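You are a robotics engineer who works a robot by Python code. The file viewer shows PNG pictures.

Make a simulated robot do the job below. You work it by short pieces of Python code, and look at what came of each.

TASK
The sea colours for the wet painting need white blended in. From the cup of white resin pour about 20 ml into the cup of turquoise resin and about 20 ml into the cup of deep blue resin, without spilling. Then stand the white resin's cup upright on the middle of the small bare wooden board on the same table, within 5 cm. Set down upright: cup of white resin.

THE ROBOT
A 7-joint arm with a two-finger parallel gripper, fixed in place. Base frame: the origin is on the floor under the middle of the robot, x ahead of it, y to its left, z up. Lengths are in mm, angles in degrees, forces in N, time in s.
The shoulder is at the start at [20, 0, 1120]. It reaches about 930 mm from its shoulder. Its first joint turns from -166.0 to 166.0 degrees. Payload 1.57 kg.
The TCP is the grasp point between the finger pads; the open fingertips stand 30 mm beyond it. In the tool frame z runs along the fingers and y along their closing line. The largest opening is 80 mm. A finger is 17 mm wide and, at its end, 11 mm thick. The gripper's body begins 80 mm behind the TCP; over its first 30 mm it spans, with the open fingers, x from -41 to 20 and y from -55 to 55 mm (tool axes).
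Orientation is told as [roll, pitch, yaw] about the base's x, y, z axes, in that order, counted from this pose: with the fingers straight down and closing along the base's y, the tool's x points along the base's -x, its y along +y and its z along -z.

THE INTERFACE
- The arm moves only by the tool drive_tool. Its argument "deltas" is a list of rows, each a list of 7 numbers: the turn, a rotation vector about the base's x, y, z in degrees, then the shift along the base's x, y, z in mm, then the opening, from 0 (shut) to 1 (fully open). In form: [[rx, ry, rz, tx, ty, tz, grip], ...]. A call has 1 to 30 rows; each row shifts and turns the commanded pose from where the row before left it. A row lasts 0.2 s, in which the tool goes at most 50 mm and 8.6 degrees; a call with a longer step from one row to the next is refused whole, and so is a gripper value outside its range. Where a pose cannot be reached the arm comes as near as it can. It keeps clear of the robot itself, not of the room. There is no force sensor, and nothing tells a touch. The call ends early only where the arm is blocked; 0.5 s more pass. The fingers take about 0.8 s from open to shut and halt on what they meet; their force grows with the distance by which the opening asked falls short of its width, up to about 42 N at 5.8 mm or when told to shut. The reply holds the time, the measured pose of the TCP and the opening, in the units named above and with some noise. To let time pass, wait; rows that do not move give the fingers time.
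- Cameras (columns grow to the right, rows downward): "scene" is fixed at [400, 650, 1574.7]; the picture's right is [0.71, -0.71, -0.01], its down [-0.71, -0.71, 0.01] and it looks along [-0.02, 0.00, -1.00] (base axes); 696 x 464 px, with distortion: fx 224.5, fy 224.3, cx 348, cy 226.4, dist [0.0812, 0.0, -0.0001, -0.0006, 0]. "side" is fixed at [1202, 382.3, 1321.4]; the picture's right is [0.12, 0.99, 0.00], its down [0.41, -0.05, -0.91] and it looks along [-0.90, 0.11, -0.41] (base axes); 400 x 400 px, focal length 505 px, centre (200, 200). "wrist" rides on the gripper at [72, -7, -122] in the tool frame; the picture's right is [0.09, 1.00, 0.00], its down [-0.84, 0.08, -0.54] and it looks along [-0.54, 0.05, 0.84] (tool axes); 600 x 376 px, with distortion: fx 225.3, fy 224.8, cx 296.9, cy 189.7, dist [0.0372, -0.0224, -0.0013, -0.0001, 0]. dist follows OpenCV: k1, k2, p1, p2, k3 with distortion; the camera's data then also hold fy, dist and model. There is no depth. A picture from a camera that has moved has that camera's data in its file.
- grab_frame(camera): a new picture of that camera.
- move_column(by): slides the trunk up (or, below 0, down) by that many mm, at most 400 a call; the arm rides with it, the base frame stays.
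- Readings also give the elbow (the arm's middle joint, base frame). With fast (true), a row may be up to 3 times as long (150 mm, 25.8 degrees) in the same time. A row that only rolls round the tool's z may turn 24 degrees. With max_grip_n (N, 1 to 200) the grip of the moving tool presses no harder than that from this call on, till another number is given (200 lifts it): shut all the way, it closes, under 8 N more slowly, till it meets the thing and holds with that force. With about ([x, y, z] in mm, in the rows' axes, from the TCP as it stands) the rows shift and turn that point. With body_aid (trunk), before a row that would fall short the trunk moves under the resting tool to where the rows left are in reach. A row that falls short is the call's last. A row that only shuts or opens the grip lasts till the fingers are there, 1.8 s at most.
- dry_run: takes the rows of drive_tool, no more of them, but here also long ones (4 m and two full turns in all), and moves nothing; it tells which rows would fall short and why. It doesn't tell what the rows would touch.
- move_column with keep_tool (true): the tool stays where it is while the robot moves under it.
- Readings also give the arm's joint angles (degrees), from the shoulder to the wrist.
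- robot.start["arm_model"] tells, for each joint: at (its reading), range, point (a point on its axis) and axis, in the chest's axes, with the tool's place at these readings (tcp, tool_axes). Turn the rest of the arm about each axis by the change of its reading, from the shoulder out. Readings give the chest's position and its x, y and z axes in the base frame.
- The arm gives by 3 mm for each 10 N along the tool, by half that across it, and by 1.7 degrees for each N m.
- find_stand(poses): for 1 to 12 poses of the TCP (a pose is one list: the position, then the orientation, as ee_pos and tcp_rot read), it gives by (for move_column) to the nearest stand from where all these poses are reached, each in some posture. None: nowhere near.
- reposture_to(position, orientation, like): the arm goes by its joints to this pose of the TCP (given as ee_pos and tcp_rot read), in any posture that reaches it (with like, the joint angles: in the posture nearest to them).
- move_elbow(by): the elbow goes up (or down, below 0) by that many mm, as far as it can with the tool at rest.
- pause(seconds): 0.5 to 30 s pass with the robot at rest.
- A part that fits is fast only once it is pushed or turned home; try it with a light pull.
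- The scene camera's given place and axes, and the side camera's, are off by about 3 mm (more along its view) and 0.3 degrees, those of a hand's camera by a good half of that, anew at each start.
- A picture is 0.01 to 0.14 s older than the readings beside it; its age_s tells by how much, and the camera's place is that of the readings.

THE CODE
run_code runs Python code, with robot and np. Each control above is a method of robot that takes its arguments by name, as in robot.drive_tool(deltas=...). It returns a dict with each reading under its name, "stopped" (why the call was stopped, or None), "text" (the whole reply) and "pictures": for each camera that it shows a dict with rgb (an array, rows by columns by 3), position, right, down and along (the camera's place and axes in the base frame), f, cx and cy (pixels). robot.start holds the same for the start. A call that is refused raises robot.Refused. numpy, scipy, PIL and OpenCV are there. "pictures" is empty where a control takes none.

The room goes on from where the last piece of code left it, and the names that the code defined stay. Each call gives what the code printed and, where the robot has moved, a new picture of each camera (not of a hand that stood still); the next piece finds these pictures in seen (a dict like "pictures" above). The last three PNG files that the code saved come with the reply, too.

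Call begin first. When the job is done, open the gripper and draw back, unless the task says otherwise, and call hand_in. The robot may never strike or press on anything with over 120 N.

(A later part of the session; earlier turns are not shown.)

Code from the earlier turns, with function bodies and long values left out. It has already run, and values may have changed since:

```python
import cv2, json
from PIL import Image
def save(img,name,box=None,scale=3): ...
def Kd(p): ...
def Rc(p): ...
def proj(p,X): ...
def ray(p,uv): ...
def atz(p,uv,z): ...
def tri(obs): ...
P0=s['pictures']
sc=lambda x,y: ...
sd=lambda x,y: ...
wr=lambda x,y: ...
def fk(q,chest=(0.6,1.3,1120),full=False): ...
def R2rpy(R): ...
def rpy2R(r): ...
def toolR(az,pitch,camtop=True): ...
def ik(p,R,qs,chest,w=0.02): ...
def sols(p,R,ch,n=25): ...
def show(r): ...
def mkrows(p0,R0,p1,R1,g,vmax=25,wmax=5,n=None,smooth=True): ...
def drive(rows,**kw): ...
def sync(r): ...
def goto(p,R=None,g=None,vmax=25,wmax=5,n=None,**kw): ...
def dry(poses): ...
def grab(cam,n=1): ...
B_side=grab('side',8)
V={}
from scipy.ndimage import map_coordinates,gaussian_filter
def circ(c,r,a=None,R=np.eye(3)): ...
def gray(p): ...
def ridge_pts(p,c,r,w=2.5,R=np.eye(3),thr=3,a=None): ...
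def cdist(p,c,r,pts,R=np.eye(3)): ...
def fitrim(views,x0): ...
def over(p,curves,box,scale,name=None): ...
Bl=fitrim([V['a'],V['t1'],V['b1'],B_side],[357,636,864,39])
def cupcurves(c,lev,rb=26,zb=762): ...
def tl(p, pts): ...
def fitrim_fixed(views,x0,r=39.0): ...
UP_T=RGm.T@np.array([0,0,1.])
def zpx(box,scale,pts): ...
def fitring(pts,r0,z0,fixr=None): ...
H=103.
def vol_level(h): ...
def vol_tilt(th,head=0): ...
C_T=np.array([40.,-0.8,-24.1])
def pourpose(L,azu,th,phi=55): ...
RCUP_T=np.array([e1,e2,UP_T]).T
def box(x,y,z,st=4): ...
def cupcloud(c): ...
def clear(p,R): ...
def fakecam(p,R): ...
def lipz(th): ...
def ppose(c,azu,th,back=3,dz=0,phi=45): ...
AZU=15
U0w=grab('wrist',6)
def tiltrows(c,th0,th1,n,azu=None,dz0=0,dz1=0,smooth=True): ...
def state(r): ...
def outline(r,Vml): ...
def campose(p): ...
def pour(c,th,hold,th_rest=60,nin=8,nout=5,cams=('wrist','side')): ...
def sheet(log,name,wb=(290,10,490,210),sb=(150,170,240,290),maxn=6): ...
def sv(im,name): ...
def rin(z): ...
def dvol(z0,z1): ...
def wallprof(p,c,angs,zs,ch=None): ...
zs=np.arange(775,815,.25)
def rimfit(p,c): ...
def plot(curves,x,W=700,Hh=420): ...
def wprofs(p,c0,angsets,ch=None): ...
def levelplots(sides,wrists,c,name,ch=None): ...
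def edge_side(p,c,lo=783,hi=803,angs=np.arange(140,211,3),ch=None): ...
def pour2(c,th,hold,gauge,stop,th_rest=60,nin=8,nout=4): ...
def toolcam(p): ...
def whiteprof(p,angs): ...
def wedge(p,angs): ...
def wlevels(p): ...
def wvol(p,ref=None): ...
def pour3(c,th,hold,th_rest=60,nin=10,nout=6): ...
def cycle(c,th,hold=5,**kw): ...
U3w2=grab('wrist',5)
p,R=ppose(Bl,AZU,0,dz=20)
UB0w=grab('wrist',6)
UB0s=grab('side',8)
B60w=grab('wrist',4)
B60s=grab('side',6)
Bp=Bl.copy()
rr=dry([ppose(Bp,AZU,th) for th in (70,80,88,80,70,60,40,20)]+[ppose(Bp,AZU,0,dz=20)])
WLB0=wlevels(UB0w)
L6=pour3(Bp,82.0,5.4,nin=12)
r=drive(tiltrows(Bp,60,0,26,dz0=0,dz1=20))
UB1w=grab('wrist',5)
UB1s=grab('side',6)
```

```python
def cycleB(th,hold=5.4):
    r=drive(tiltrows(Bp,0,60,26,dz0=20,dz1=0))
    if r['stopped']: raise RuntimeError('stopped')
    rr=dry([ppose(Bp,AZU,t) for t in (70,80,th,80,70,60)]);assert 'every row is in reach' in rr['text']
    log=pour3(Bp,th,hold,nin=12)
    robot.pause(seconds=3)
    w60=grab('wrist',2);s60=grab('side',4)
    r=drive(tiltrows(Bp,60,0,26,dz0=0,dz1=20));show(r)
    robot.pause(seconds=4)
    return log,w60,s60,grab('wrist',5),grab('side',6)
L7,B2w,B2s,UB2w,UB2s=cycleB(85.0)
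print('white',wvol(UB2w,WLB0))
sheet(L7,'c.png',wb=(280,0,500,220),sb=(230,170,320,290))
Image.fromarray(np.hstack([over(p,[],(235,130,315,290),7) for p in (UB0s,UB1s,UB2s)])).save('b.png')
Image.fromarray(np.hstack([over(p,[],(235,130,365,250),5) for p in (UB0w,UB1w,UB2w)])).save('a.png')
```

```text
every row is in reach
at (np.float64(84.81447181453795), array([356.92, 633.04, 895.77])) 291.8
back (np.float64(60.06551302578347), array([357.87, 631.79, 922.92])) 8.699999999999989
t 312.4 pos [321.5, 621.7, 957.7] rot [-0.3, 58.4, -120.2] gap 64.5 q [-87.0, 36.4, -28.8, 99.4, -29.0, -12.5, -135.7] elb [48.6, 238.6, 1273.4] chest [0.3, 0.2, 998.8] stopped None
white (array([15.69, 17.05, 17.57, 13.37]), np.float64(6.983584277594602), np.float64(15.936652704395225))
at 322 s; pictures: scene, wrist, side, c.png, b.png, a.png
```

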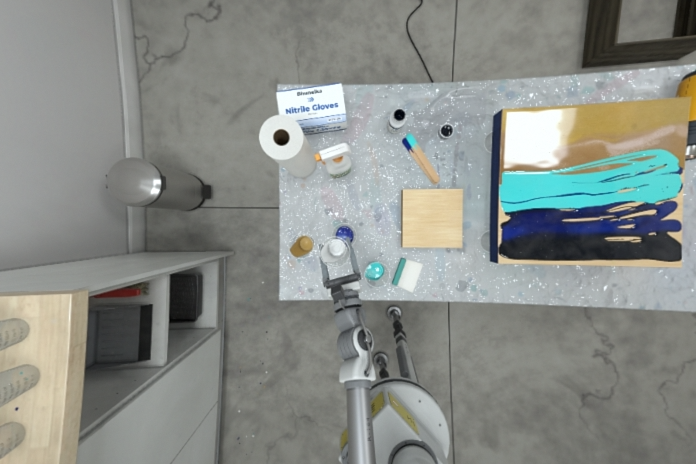

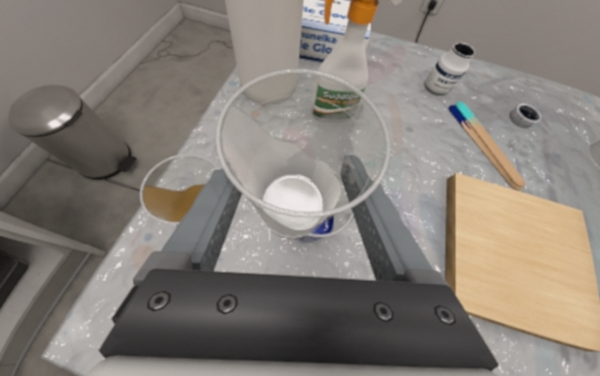

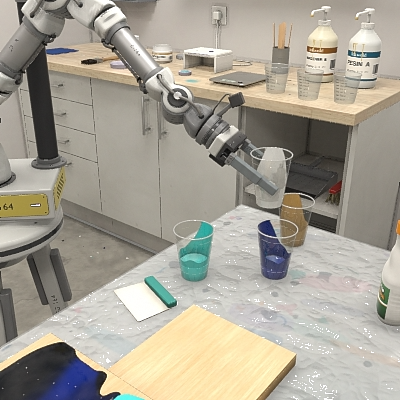

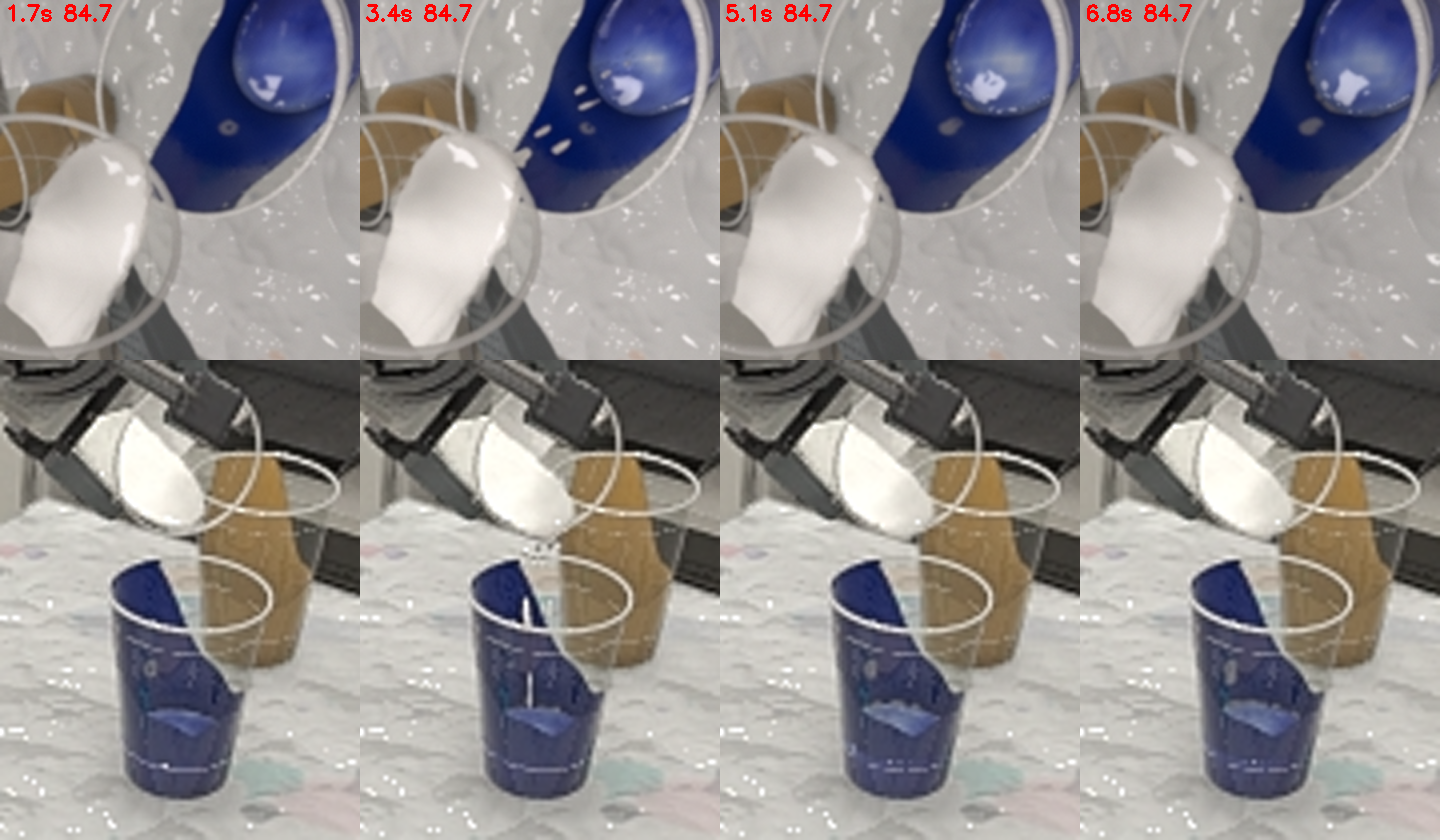

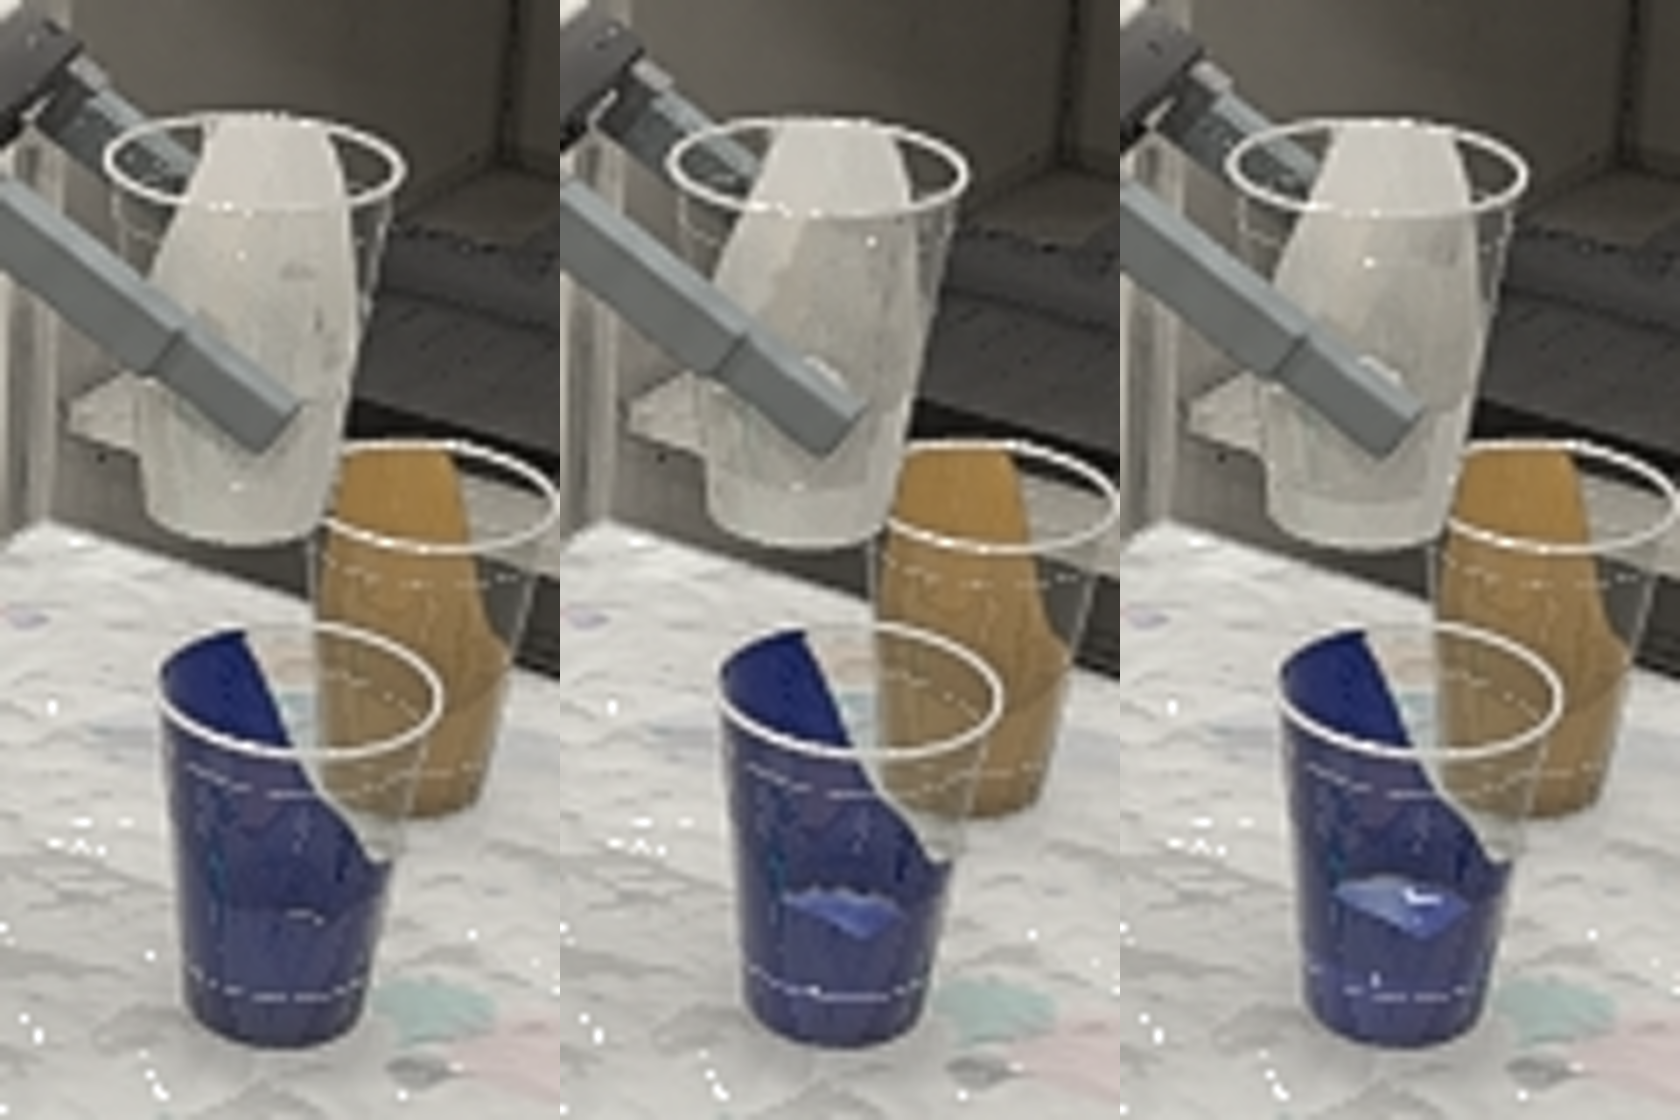

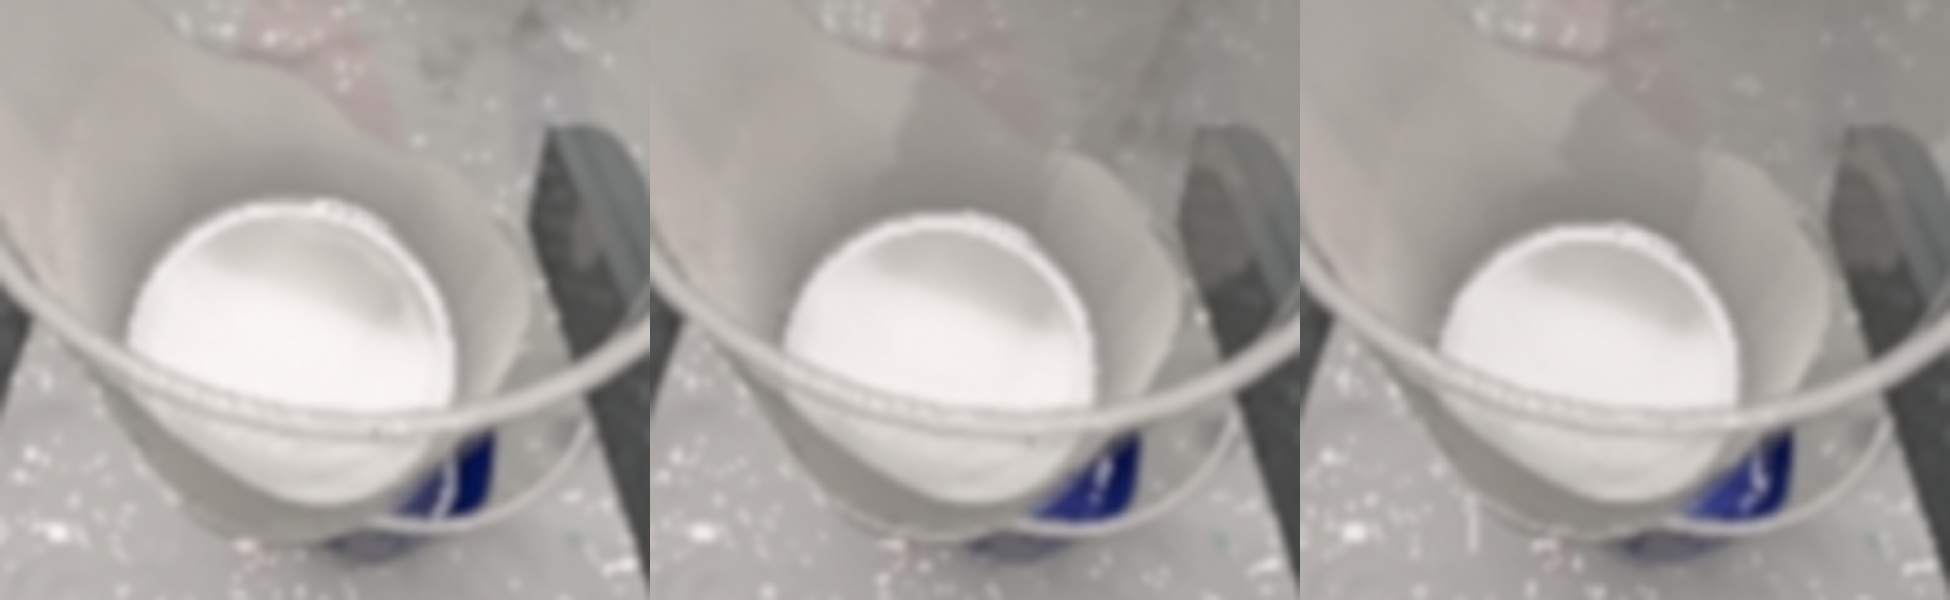

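```python
L8,B3w,B3s,UB3w,UB3s=cycleB(86.6)
print('white',wvol(UB3w,WLB0))
sheet(L8,'c.png',wb=(280,0,500,220),sb=(230,170,320,290))
Image.fromarray(np.hstack([over(p,[],(235,130,315,290),7) for p in (UB0s,UB2s,UB3s)])).save('b.png')
Image.fromarray(np.hstack([over(p,[],(235,130,385,280),4) for p in (UB0w,UB2w,UB3w)])).save('a.png')
```

```text
every row is in reach
at (np.float64(86.34425601909432), array([358.95, 631.45, 894.25])) 334.4
back (np.float64(59.52739843138789), array([356.01, 631.59, 922.58])) 8.700000000000045
t 354.6 pos [320.2, 621.3, 957.3] rot [-0.2, 58.3, -120.2] gap 64.5 q [-89.5, 37.3, -32.3, 99.4, -34.0, -13.4, -129.0] elb [40.2, 241.3, 1266.3] chest [0.2, 0.3, 998.8] stopped None
white (array([14.64, 15.9 , 16.4 , 12.14]), np.float64(8.135273132549834), np.float64(18.465453685166747))
at 364 s; pictures: scene, wrist, side, c.png, b.png, a.png
```

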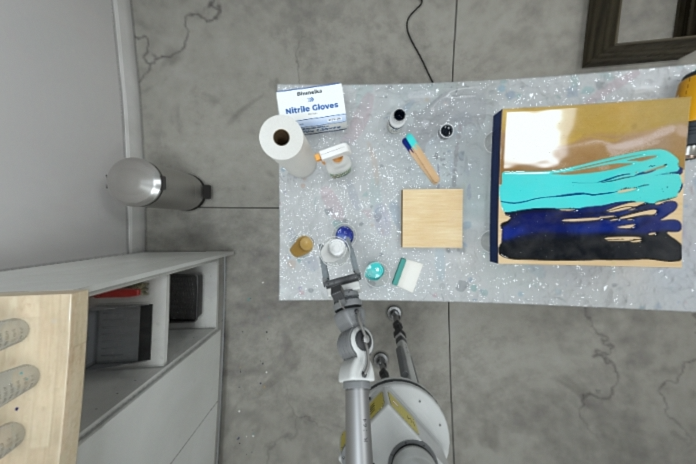

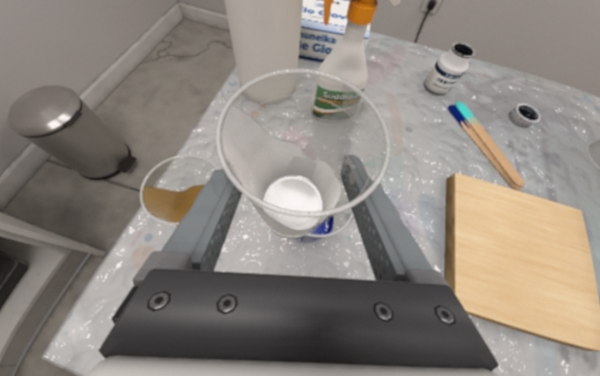

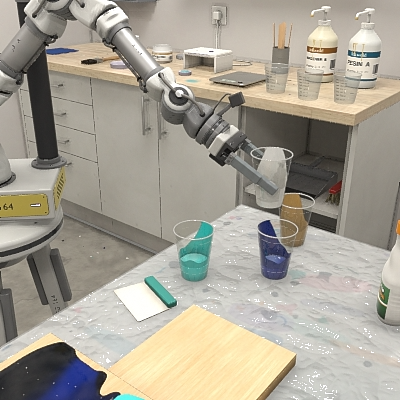

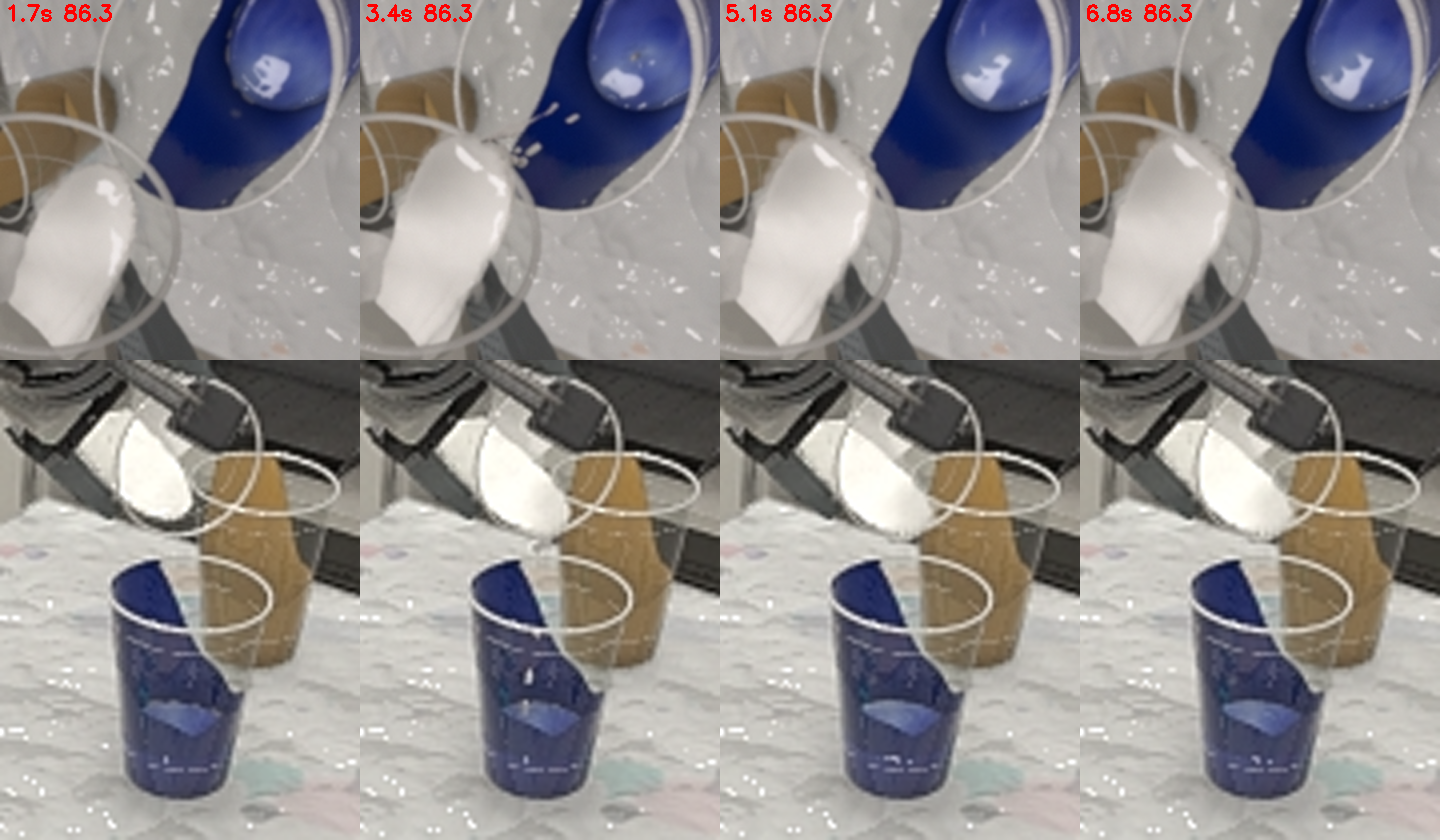

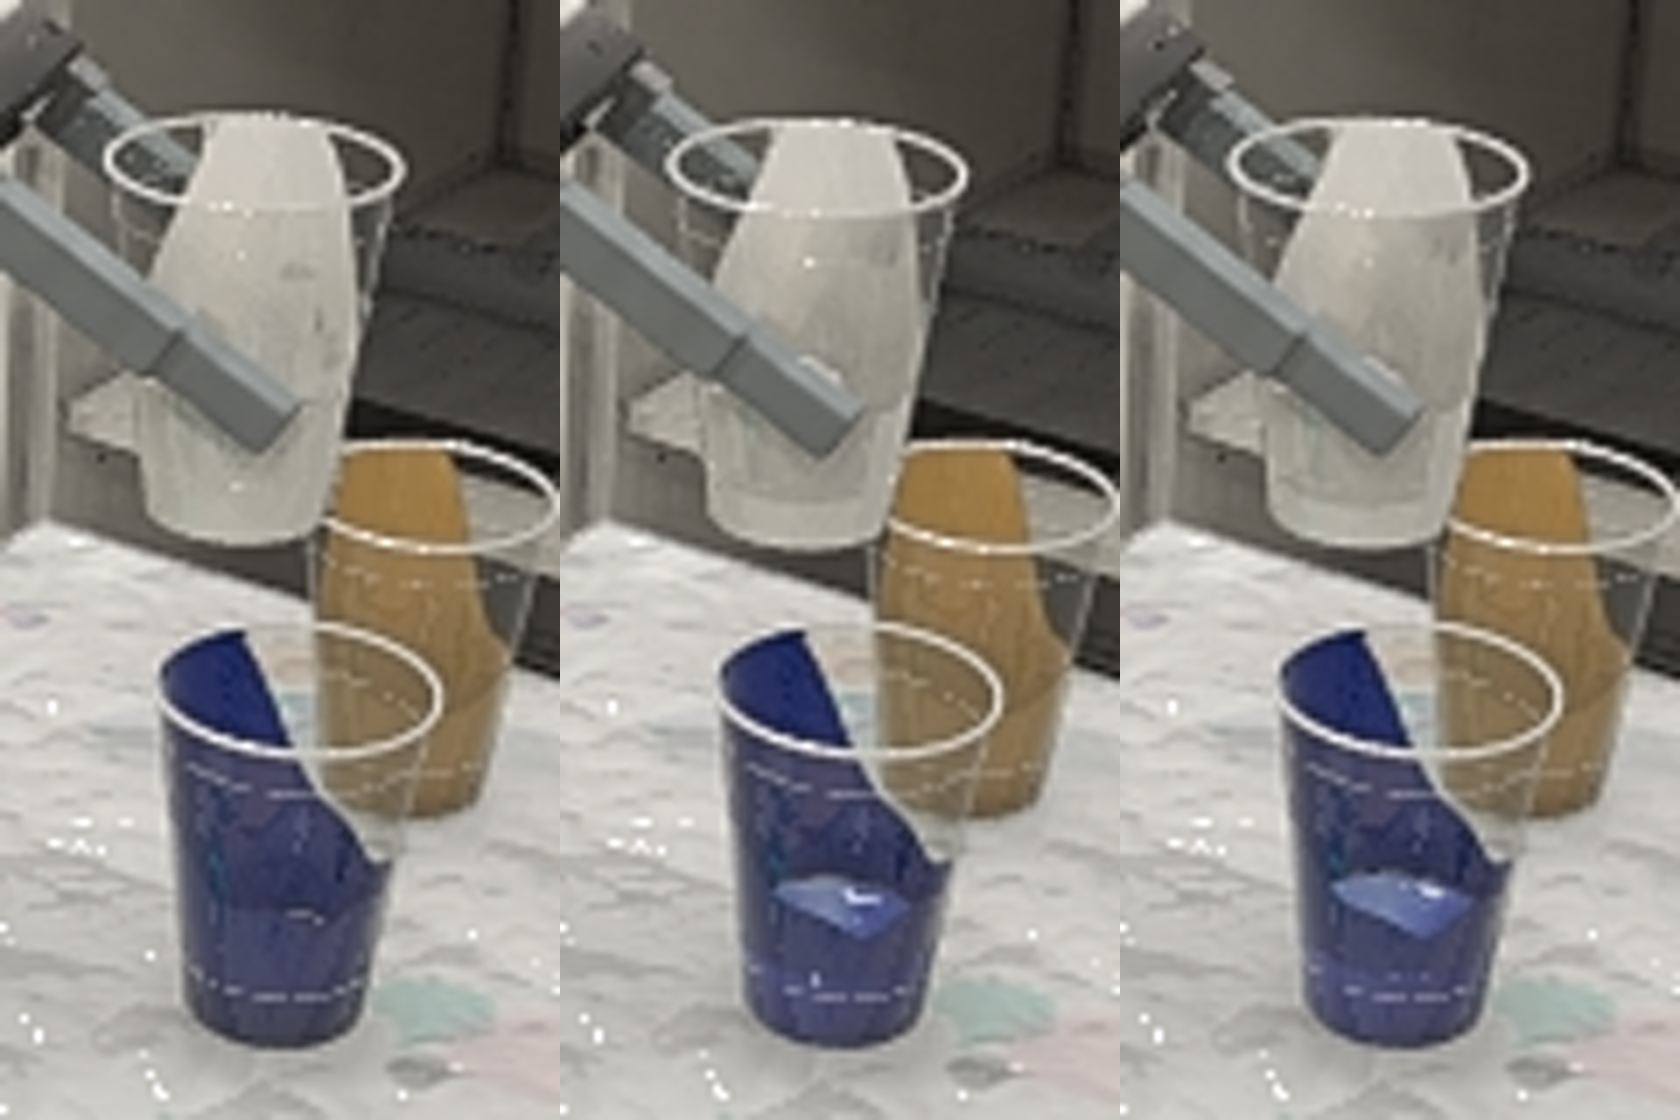

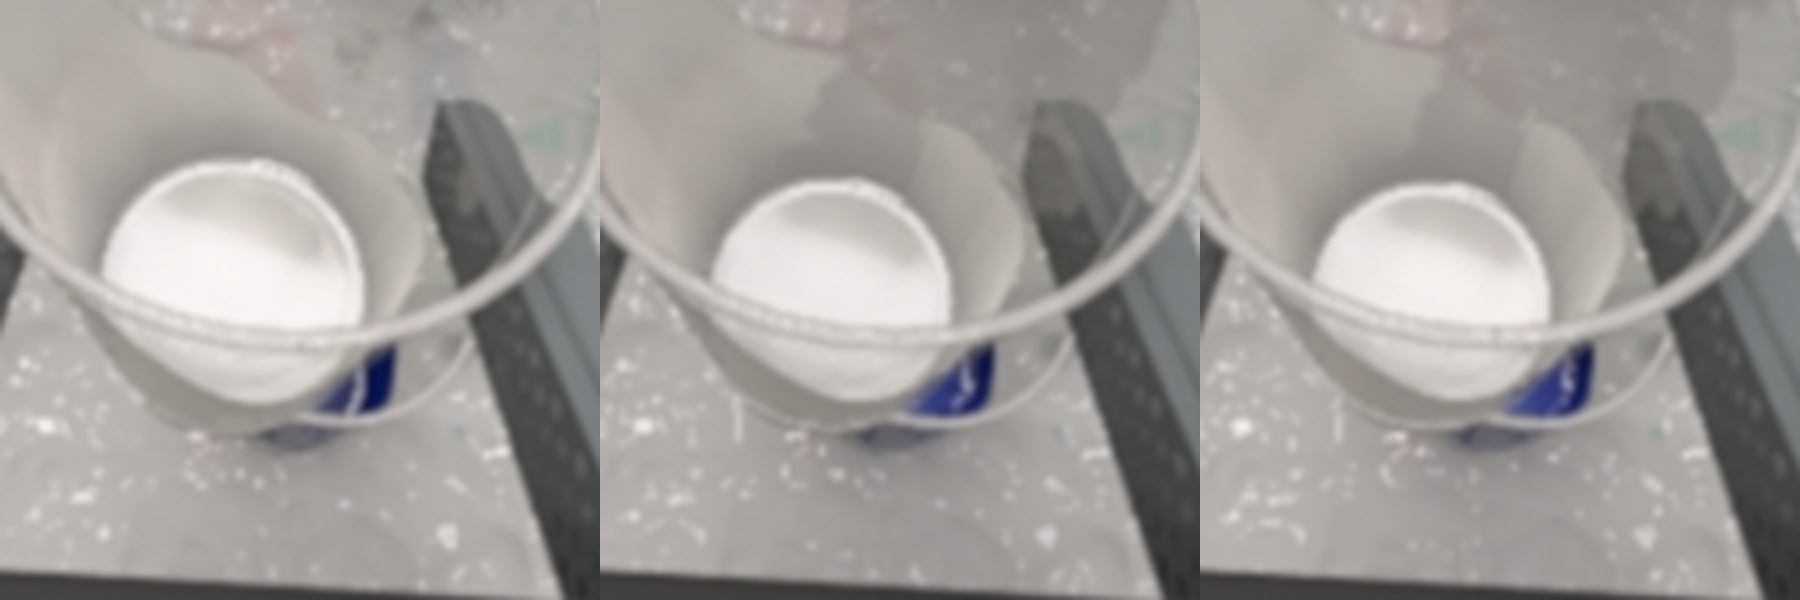

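```python
robot.pause(seconds=15)
UB4w=grab('wrist',4);UB4s=grab('side',6);print('white',wvol(UB4w,WLB0))
pb=lambda p:wallprof(p,Bl[:3]+[0,0,0],np.arange(140,200,3),zs,2).mean(1)
Image.fromarray(plot([(n,pb(p)) for n,p in (('B0',UB0s),('B60',B60s),('B1',UB1s),('B2',UB2s),('B3',UB3s),('B4',UB4s))],zs,1000,500)).save('a.png')
# board top: fit four corners to the colour edges in several views
def boardmask(p):
    a=p.get('avg',p['rgb']).astype(float);return gaussian_filter(a[...,0]-a[...,2],0.5)
def corners(x):
    cx,cy,z,a,l1,l2=x;a=np.radians(a);u=np.array([np.cos(a),np.sin(a),0]);v=np.array([-u[1],u[0],0]);c=np.array([cx,cy,z])
    return np.array([c+u*l1/2*i+v*l2/2*j for i,j in ((-1,-1),(1,-1),(1,1),(-1,1))])
z4=lambda box,pts:zpx(box,4,pts)
obs_far=[(V['t1'],z4((150,40),[(709,93)])[0]),(V['b1'],z4((150,40),[(1012,283)])[0]),(V['w1'],z4((150,20),[(791,520)])[0]),(V['w2'],z4((150,40),[(794,741)])[0]),(V['w3'],z4((170,40),[(779,407)])[0]),(V['w4'],z4((170,20),[(829,547)])[0])]
print('top corner',tri(obs_far));print('with side',tri(obs_far+[(P0['side'],sd(785,775))]))
obs_bot=[(V['t1'],z4((150,40),[(702,133)])[0]),(V['b1'],z4((150,40),[(988,319)])[0]),(V['w1'],z4((150,20),[(778,545)])[0]),(V['w2'],z4((150,40),[(780,754)])[0]),(V['w3'],z4((170,40),[(753,452)])[0])]
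print('bottom corner',tri(obs_bot));print('with side',tri(obs_bot+[(P0['side'],sd(781,819))]))
xb=[617,458,784.5,45,201,203]
C4=corners(xb);edge=np.vstack([np.linspace(C4[i],C4[(i+1)%4],20) for i in range(4)])
Image.fromarray(np.hstack([over(V['b1'],[edge],(380,80,600,260),4),over(B_side,[edge],(90,280,330,400),6)[:,:1000]])).save('b.png')
```

```text
white (array([14.64, 15.73, 16.27, 12.14]), np.float64(8.211205632252806), np.float64(18.631205402077207))
top corner (array([610.85, 600.54, 787.32]), [np.float64(0.8409501135761813), np.float64(0.20835374773051993), np.float64(0.9758586734717327), np.float64(0.7340019957527663), np.float64(0.6797237922725176), np.float64(0.4586456026845393)])
with side (array([613.44, 601.18, 784.29]), [np.float64(1.6084684504163347), np.float64(0.8830117415219155), np.float64(0.8796715342192946), np.float64(1.3732035080003604), np.float64(0.5592938519161281), np.float64(0.47778104708883823), np.float64(0.9662569957954502)])
bottom corner (array([612.77, 600.82, 765.41]), [np.float64(0.7199929022346786), np.float64(0.9794382980341511), np.float64(1.1296367484603953), np.float64(0.6496162397210498), np.float64(1.241411258697993)])
with side (array([614.58, 601.27, 763.15]), [np.float64(1.3969050618242593), np.float64(1.313850307171476), np.float64(1.0128602041974129), np.float64(0.5515041940424851), np.float64(1.2258482397511972), np.float64(0.6241104416348268)])
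at 388 s; pictures: scene, wrist, side, a.png, b.png
```

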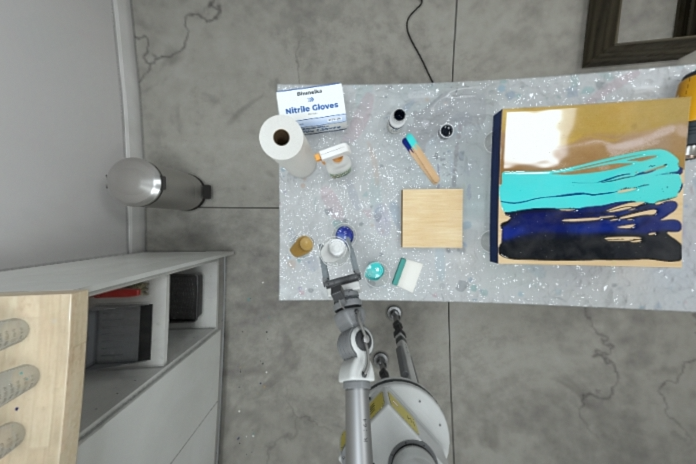

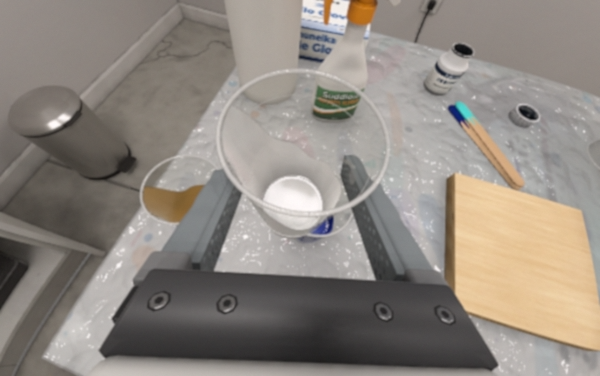

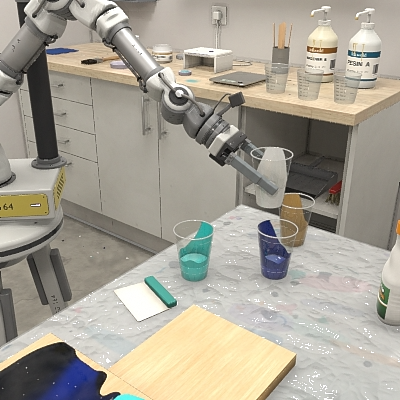

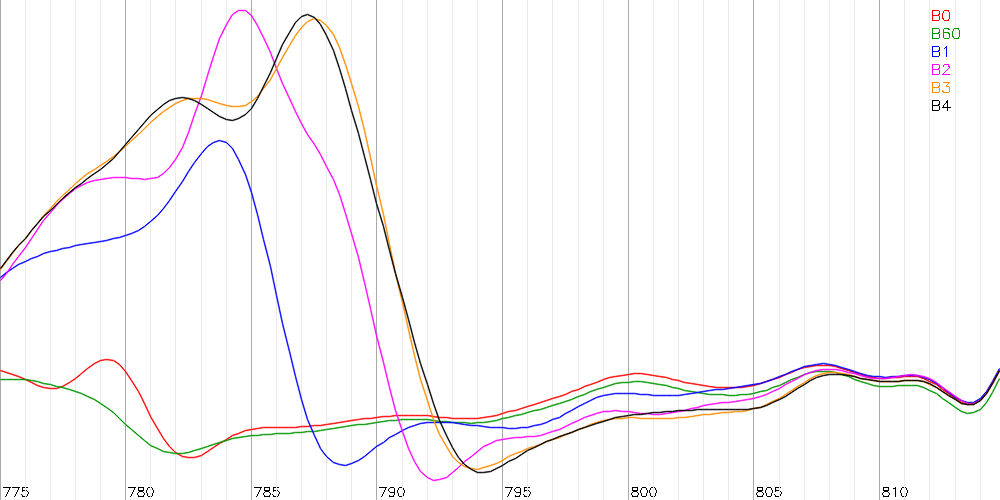

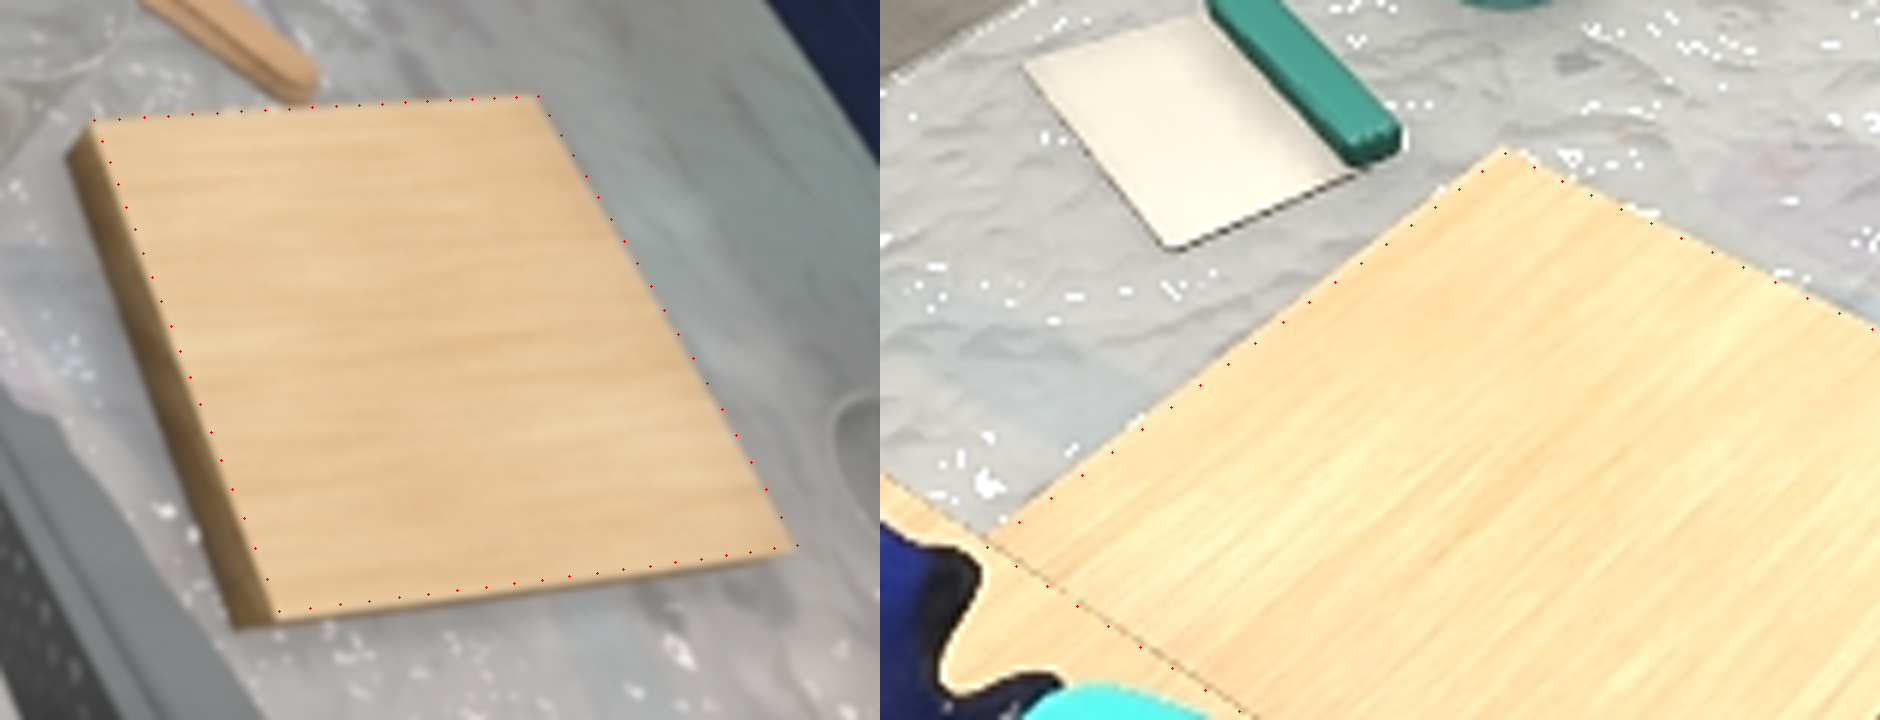

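```python
def rim_tool(p):
    d=toolcam(p);P=ridge_pts(d,C_T,38.3,5,RCUP_T)
    e=cv2.fitEllipse(P.astype(np.float32));return np.round([*e[0],*e[1]],2)
for n,p in (('w6',V['w6']),('w8',V['w8']),('U0',U0w),('UB0',UB0w),('UB4',UB4w)): print(n,rim_tool(p))
RS=ppose(Bp,AZU,0)[1]
off=RS@(C_T-UP_T*H);print('cup base from TCP',off)
PS=np.array([615.5-off[0],457.5-off[1],842.])
rr=dry([(PS+[0,0,116],RS),(PS+[0,0,-3],RS)])
goto(PS+[0,0,116],RS,vmax=18)
goto(PS+[0,0,14],RS,vmax=12)
a=grab('wrist',3);b=grab('side',4)
C4=corners([615.5,457.5,785.5,45,203,203]);edge=np.vstack([np.linspace(C4[i],C4[(i+1)%4],20) for i in range(4)])
over(b,[edge,circ([615.5,457.5,785.5],25)],(100,230,320,400),5,'a.png')
```

```text
w6 [302.32 143.48 142.62 171.88]
w8 [302.32 143.53 142.33 172.02]
U0 [302.43 143.22 142.87 171.76]
UB0 [302.62 142.88 143.88 171.43]
UB4 [302.52 142.58 144.59 170.71]
cup base from TCP [ -0.34   0.88 -56.3 ]
every row is in reach
t 398.0 pos [617.7, 456.8, 957.6] rot [-0.3, 58.3, -120.4] gap 64.5 q [-42.0, 45.8, -19.3, 79.0, -84.1, -34.1, -101.5] elb [235.7, 180.7, 1229.9] chest [0.3, -1.4, 1001.0] stopped None
t 401.2 pos [615.7, 455.1, 857.1] rot [-0.3, 58.3, -120.4] gap 64.5 q [-40.1, 54.7, -15.8, 80.5, -67.4, -34.4, -120.6] elb [267.7, 193.5, 1181.9] chest [0.3, -1.4, 1001.0] stopped None
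at 405 s; pictures: scene, wrist, side, a.png
```

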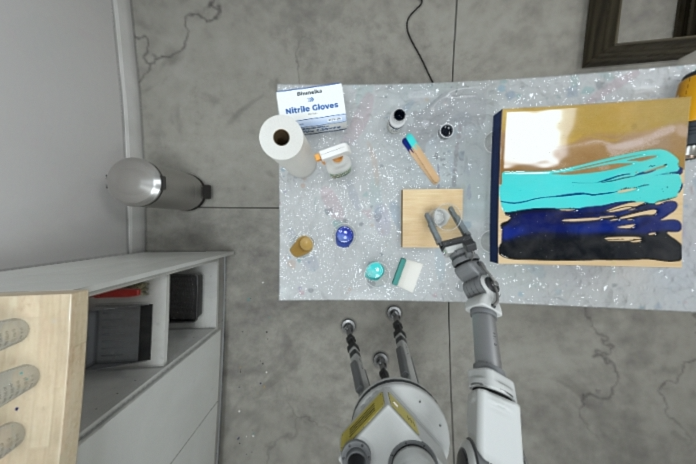

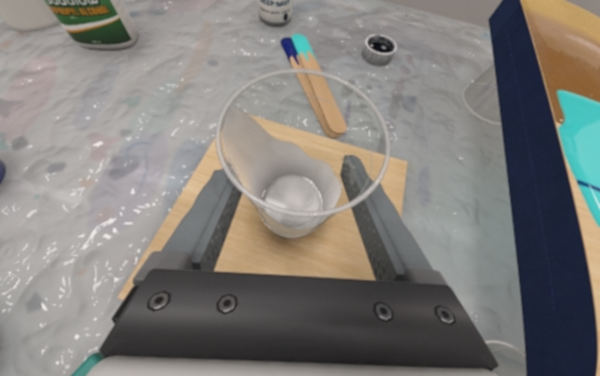

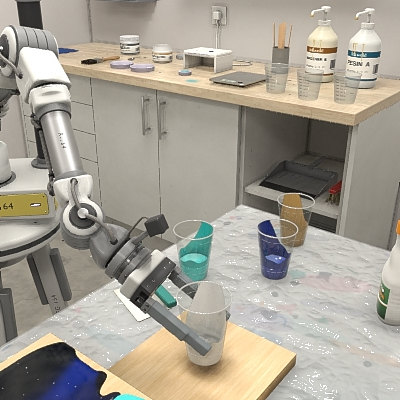

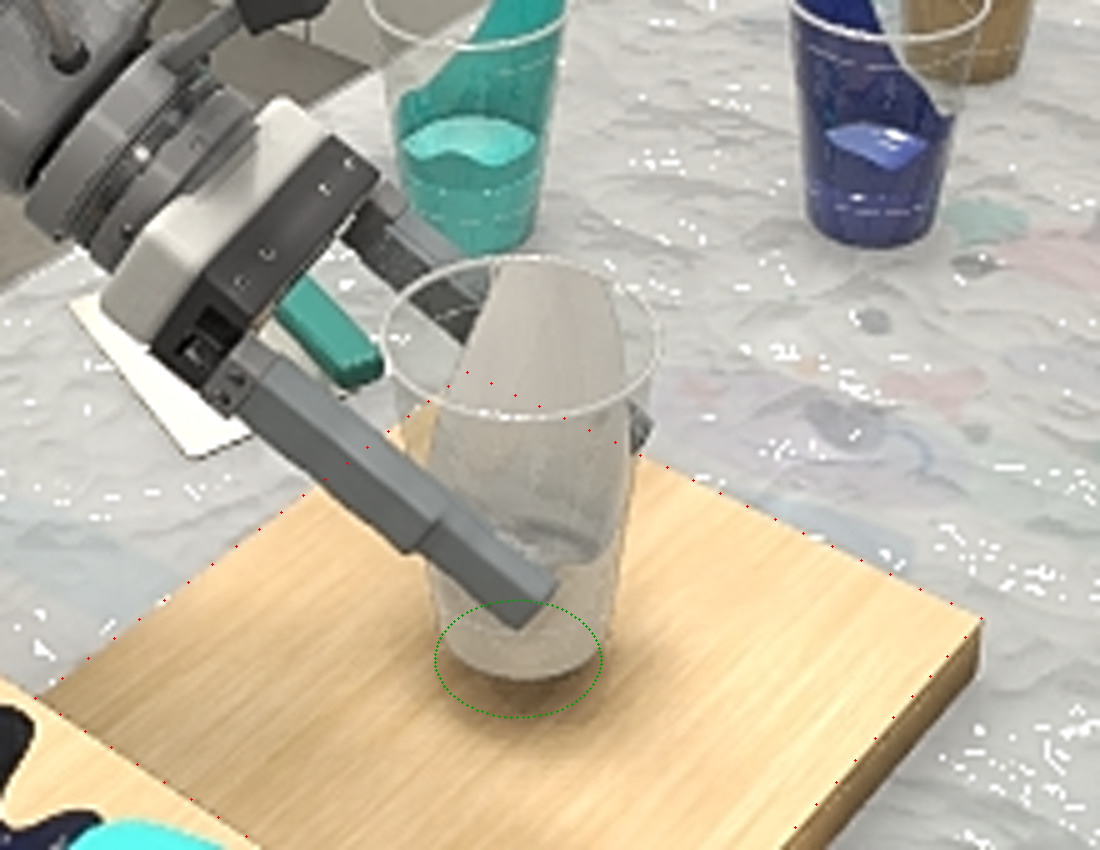

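```python
ims=[]
for dz in (4,1.5,0,-1.2):
    r=goto(PS+[0,0,dz],RS,vmax=3)
    a=grab('wrist',2);b=grab('side',3)
    print(dz,rim_tool(a))
    ims.append(over(b,[],(175,335,235,385),7))
    pr=b['avg'][360:385,201:208,2].mean(1);print(np.round(pr[6:18]).astype(int))
Image.fromarray(np.hstack(ims)).save('a.png')
```

```text
t 409.7 pos [614.9, 455.9, 846.2] rot [-0.3, 58.2, -120.6] gap 64.5 q [-40.0, 55.8, -15.7, 80.3, -65.8, -34.6, -122.2] elb [268.8, 193.4, 1178.5] chest [0.3, -1.4, 1001.0] stopped None
4 [302.65 141.84 142.82 171.38]
[135 131 121 116 122  77  48  56  61  71  82 103]
t 413.1 pos [615.3, 455.8, 842.0] rot [-0.2, 58.4, -120.3] gap 64.5 q [-40.0, 56.2, -15.7, 80.2, -65.4, -34.7, -122.7] elb [267.9, 194.1, 1174.2] chest [0.3, -1.4, 1001.0] stopped None
1.5 [302.55 141.9  142.68 171.28]
[133 130 127 121 112 108 112  80  64  77  83  90]
t 416.6 pos [615.1, 455.9, 841.5] rot [-0.2, 58.4, -120.3] gap 64.5 q [-40.0, 56.3, -15.7, 80.2, -65.3, -34.7, -122.8] elb [267.9, 194.1, 1174.2] chest [0.2, -1.4, 1001.1] stopped None
0 [302.61 141.61 141.81 171.28]
[132 128 126 119 112 108 111  82  68  80  85  94]
t 419.9 pos [615.0, 457.1, 841.8] rot [-0.1, 58.4, -120.3] gap 64.5 q [-40.0, 56.3, -15.7, 80.2, -65.3, -34.7, -122.8] elb [267.9, 194.1, 1174.2] chest [0.1, -1.5, 1001.1] stopped None
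-1.2 [302.61 141.41 141.36 171.3 ]
[133 128 126 118 112 108 111  81  69  79  85  95]
at 422 s; pictures: scene, wrist, side, a.png
```

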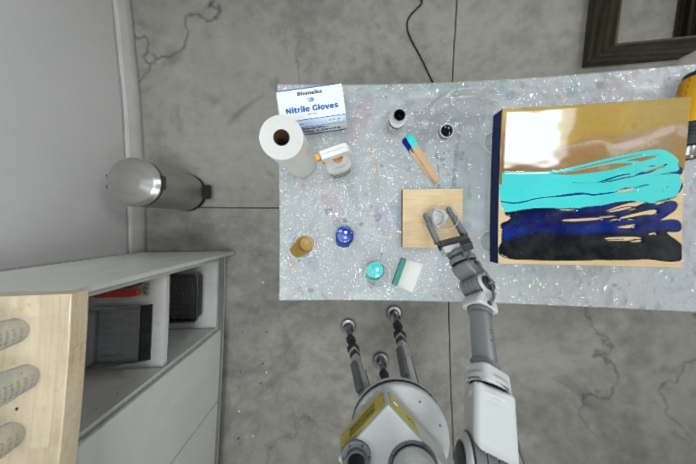

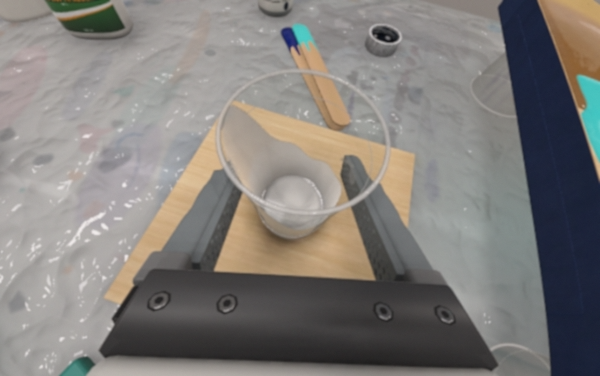

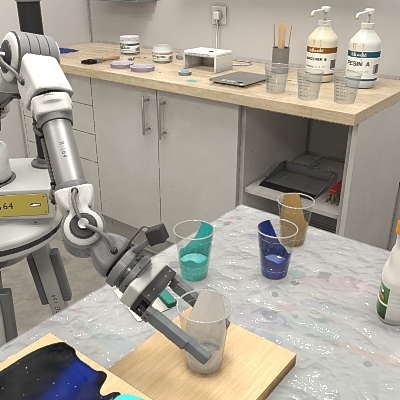

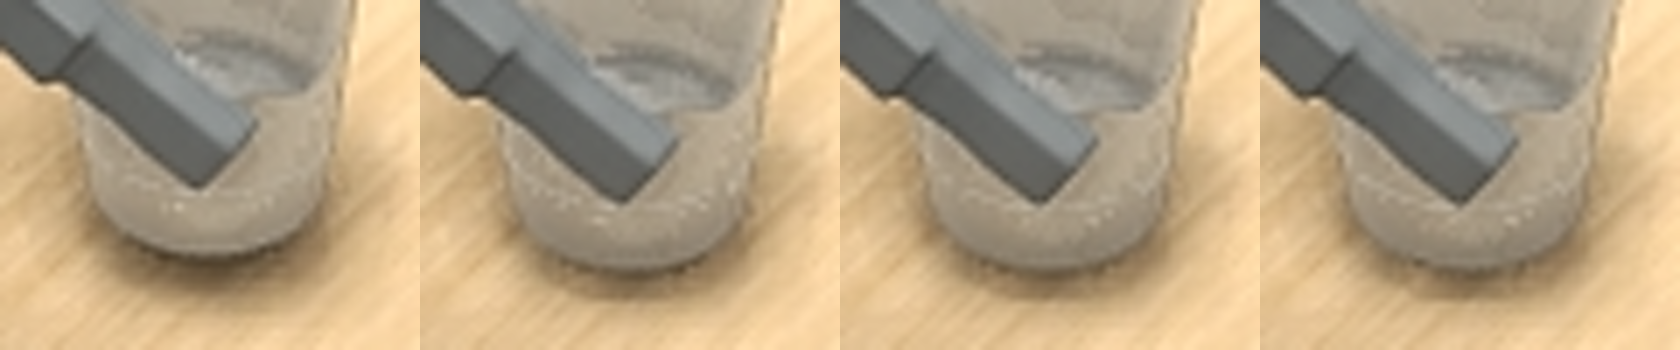

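```python
goto(PS+[0,0,0.5],RS,vmax=3)
r=drive([[0,0,0,0,0,0,g] for g in (0.86,0.86,0.9,0.95,1.0,1.0,1.0)]);show(r)
robot.pause(seconds=1)
a=grab('wrist',3);b=grab('side',3)
WF=fitrim_fixed([a],[615.5,457.5,889]);print('rim in tool',rpy2R(r['tcp_rot']).T@(WF[:3]-r['ee_pos']))
over(a,[circ(WF[:3],39),circ(WF[:3]-[0,0,103],25)],(170,20,430,290),4,'a.png')
save(b['rgb'],'b.png',(130,250,280,400),6)
```

```text
t 426.7 pos [614.9, 457.1, 841.7] rot [-0.1, 58.4, -120.2] gap 64.5 q [-40.0, 56.3, -15.7, 80.2, -65.3, -34.7, -122.8] elb [267.9, 194.1, 1174.2] chest [0.2, -1.4, 1001.0] stopped None
t 428.8 pos [615.2, 457.3, 842.2] rot [-0.3, 58.3, -120.3] gap 79.4 q [-40.0, 56.2, -15.7, 80.2, -65.4, -34.6, -122.7] elb [267.9, 194.1, 1174.2] chest [0.3, -1.4, 1001.0] stopped None
[617.19 457.88 888.12] [(87, 0.11)]
rim in tool [ 39.86   1.31 -22.86]
at 433 s; pictures: scene, wrist, side, a.png, b.png
```

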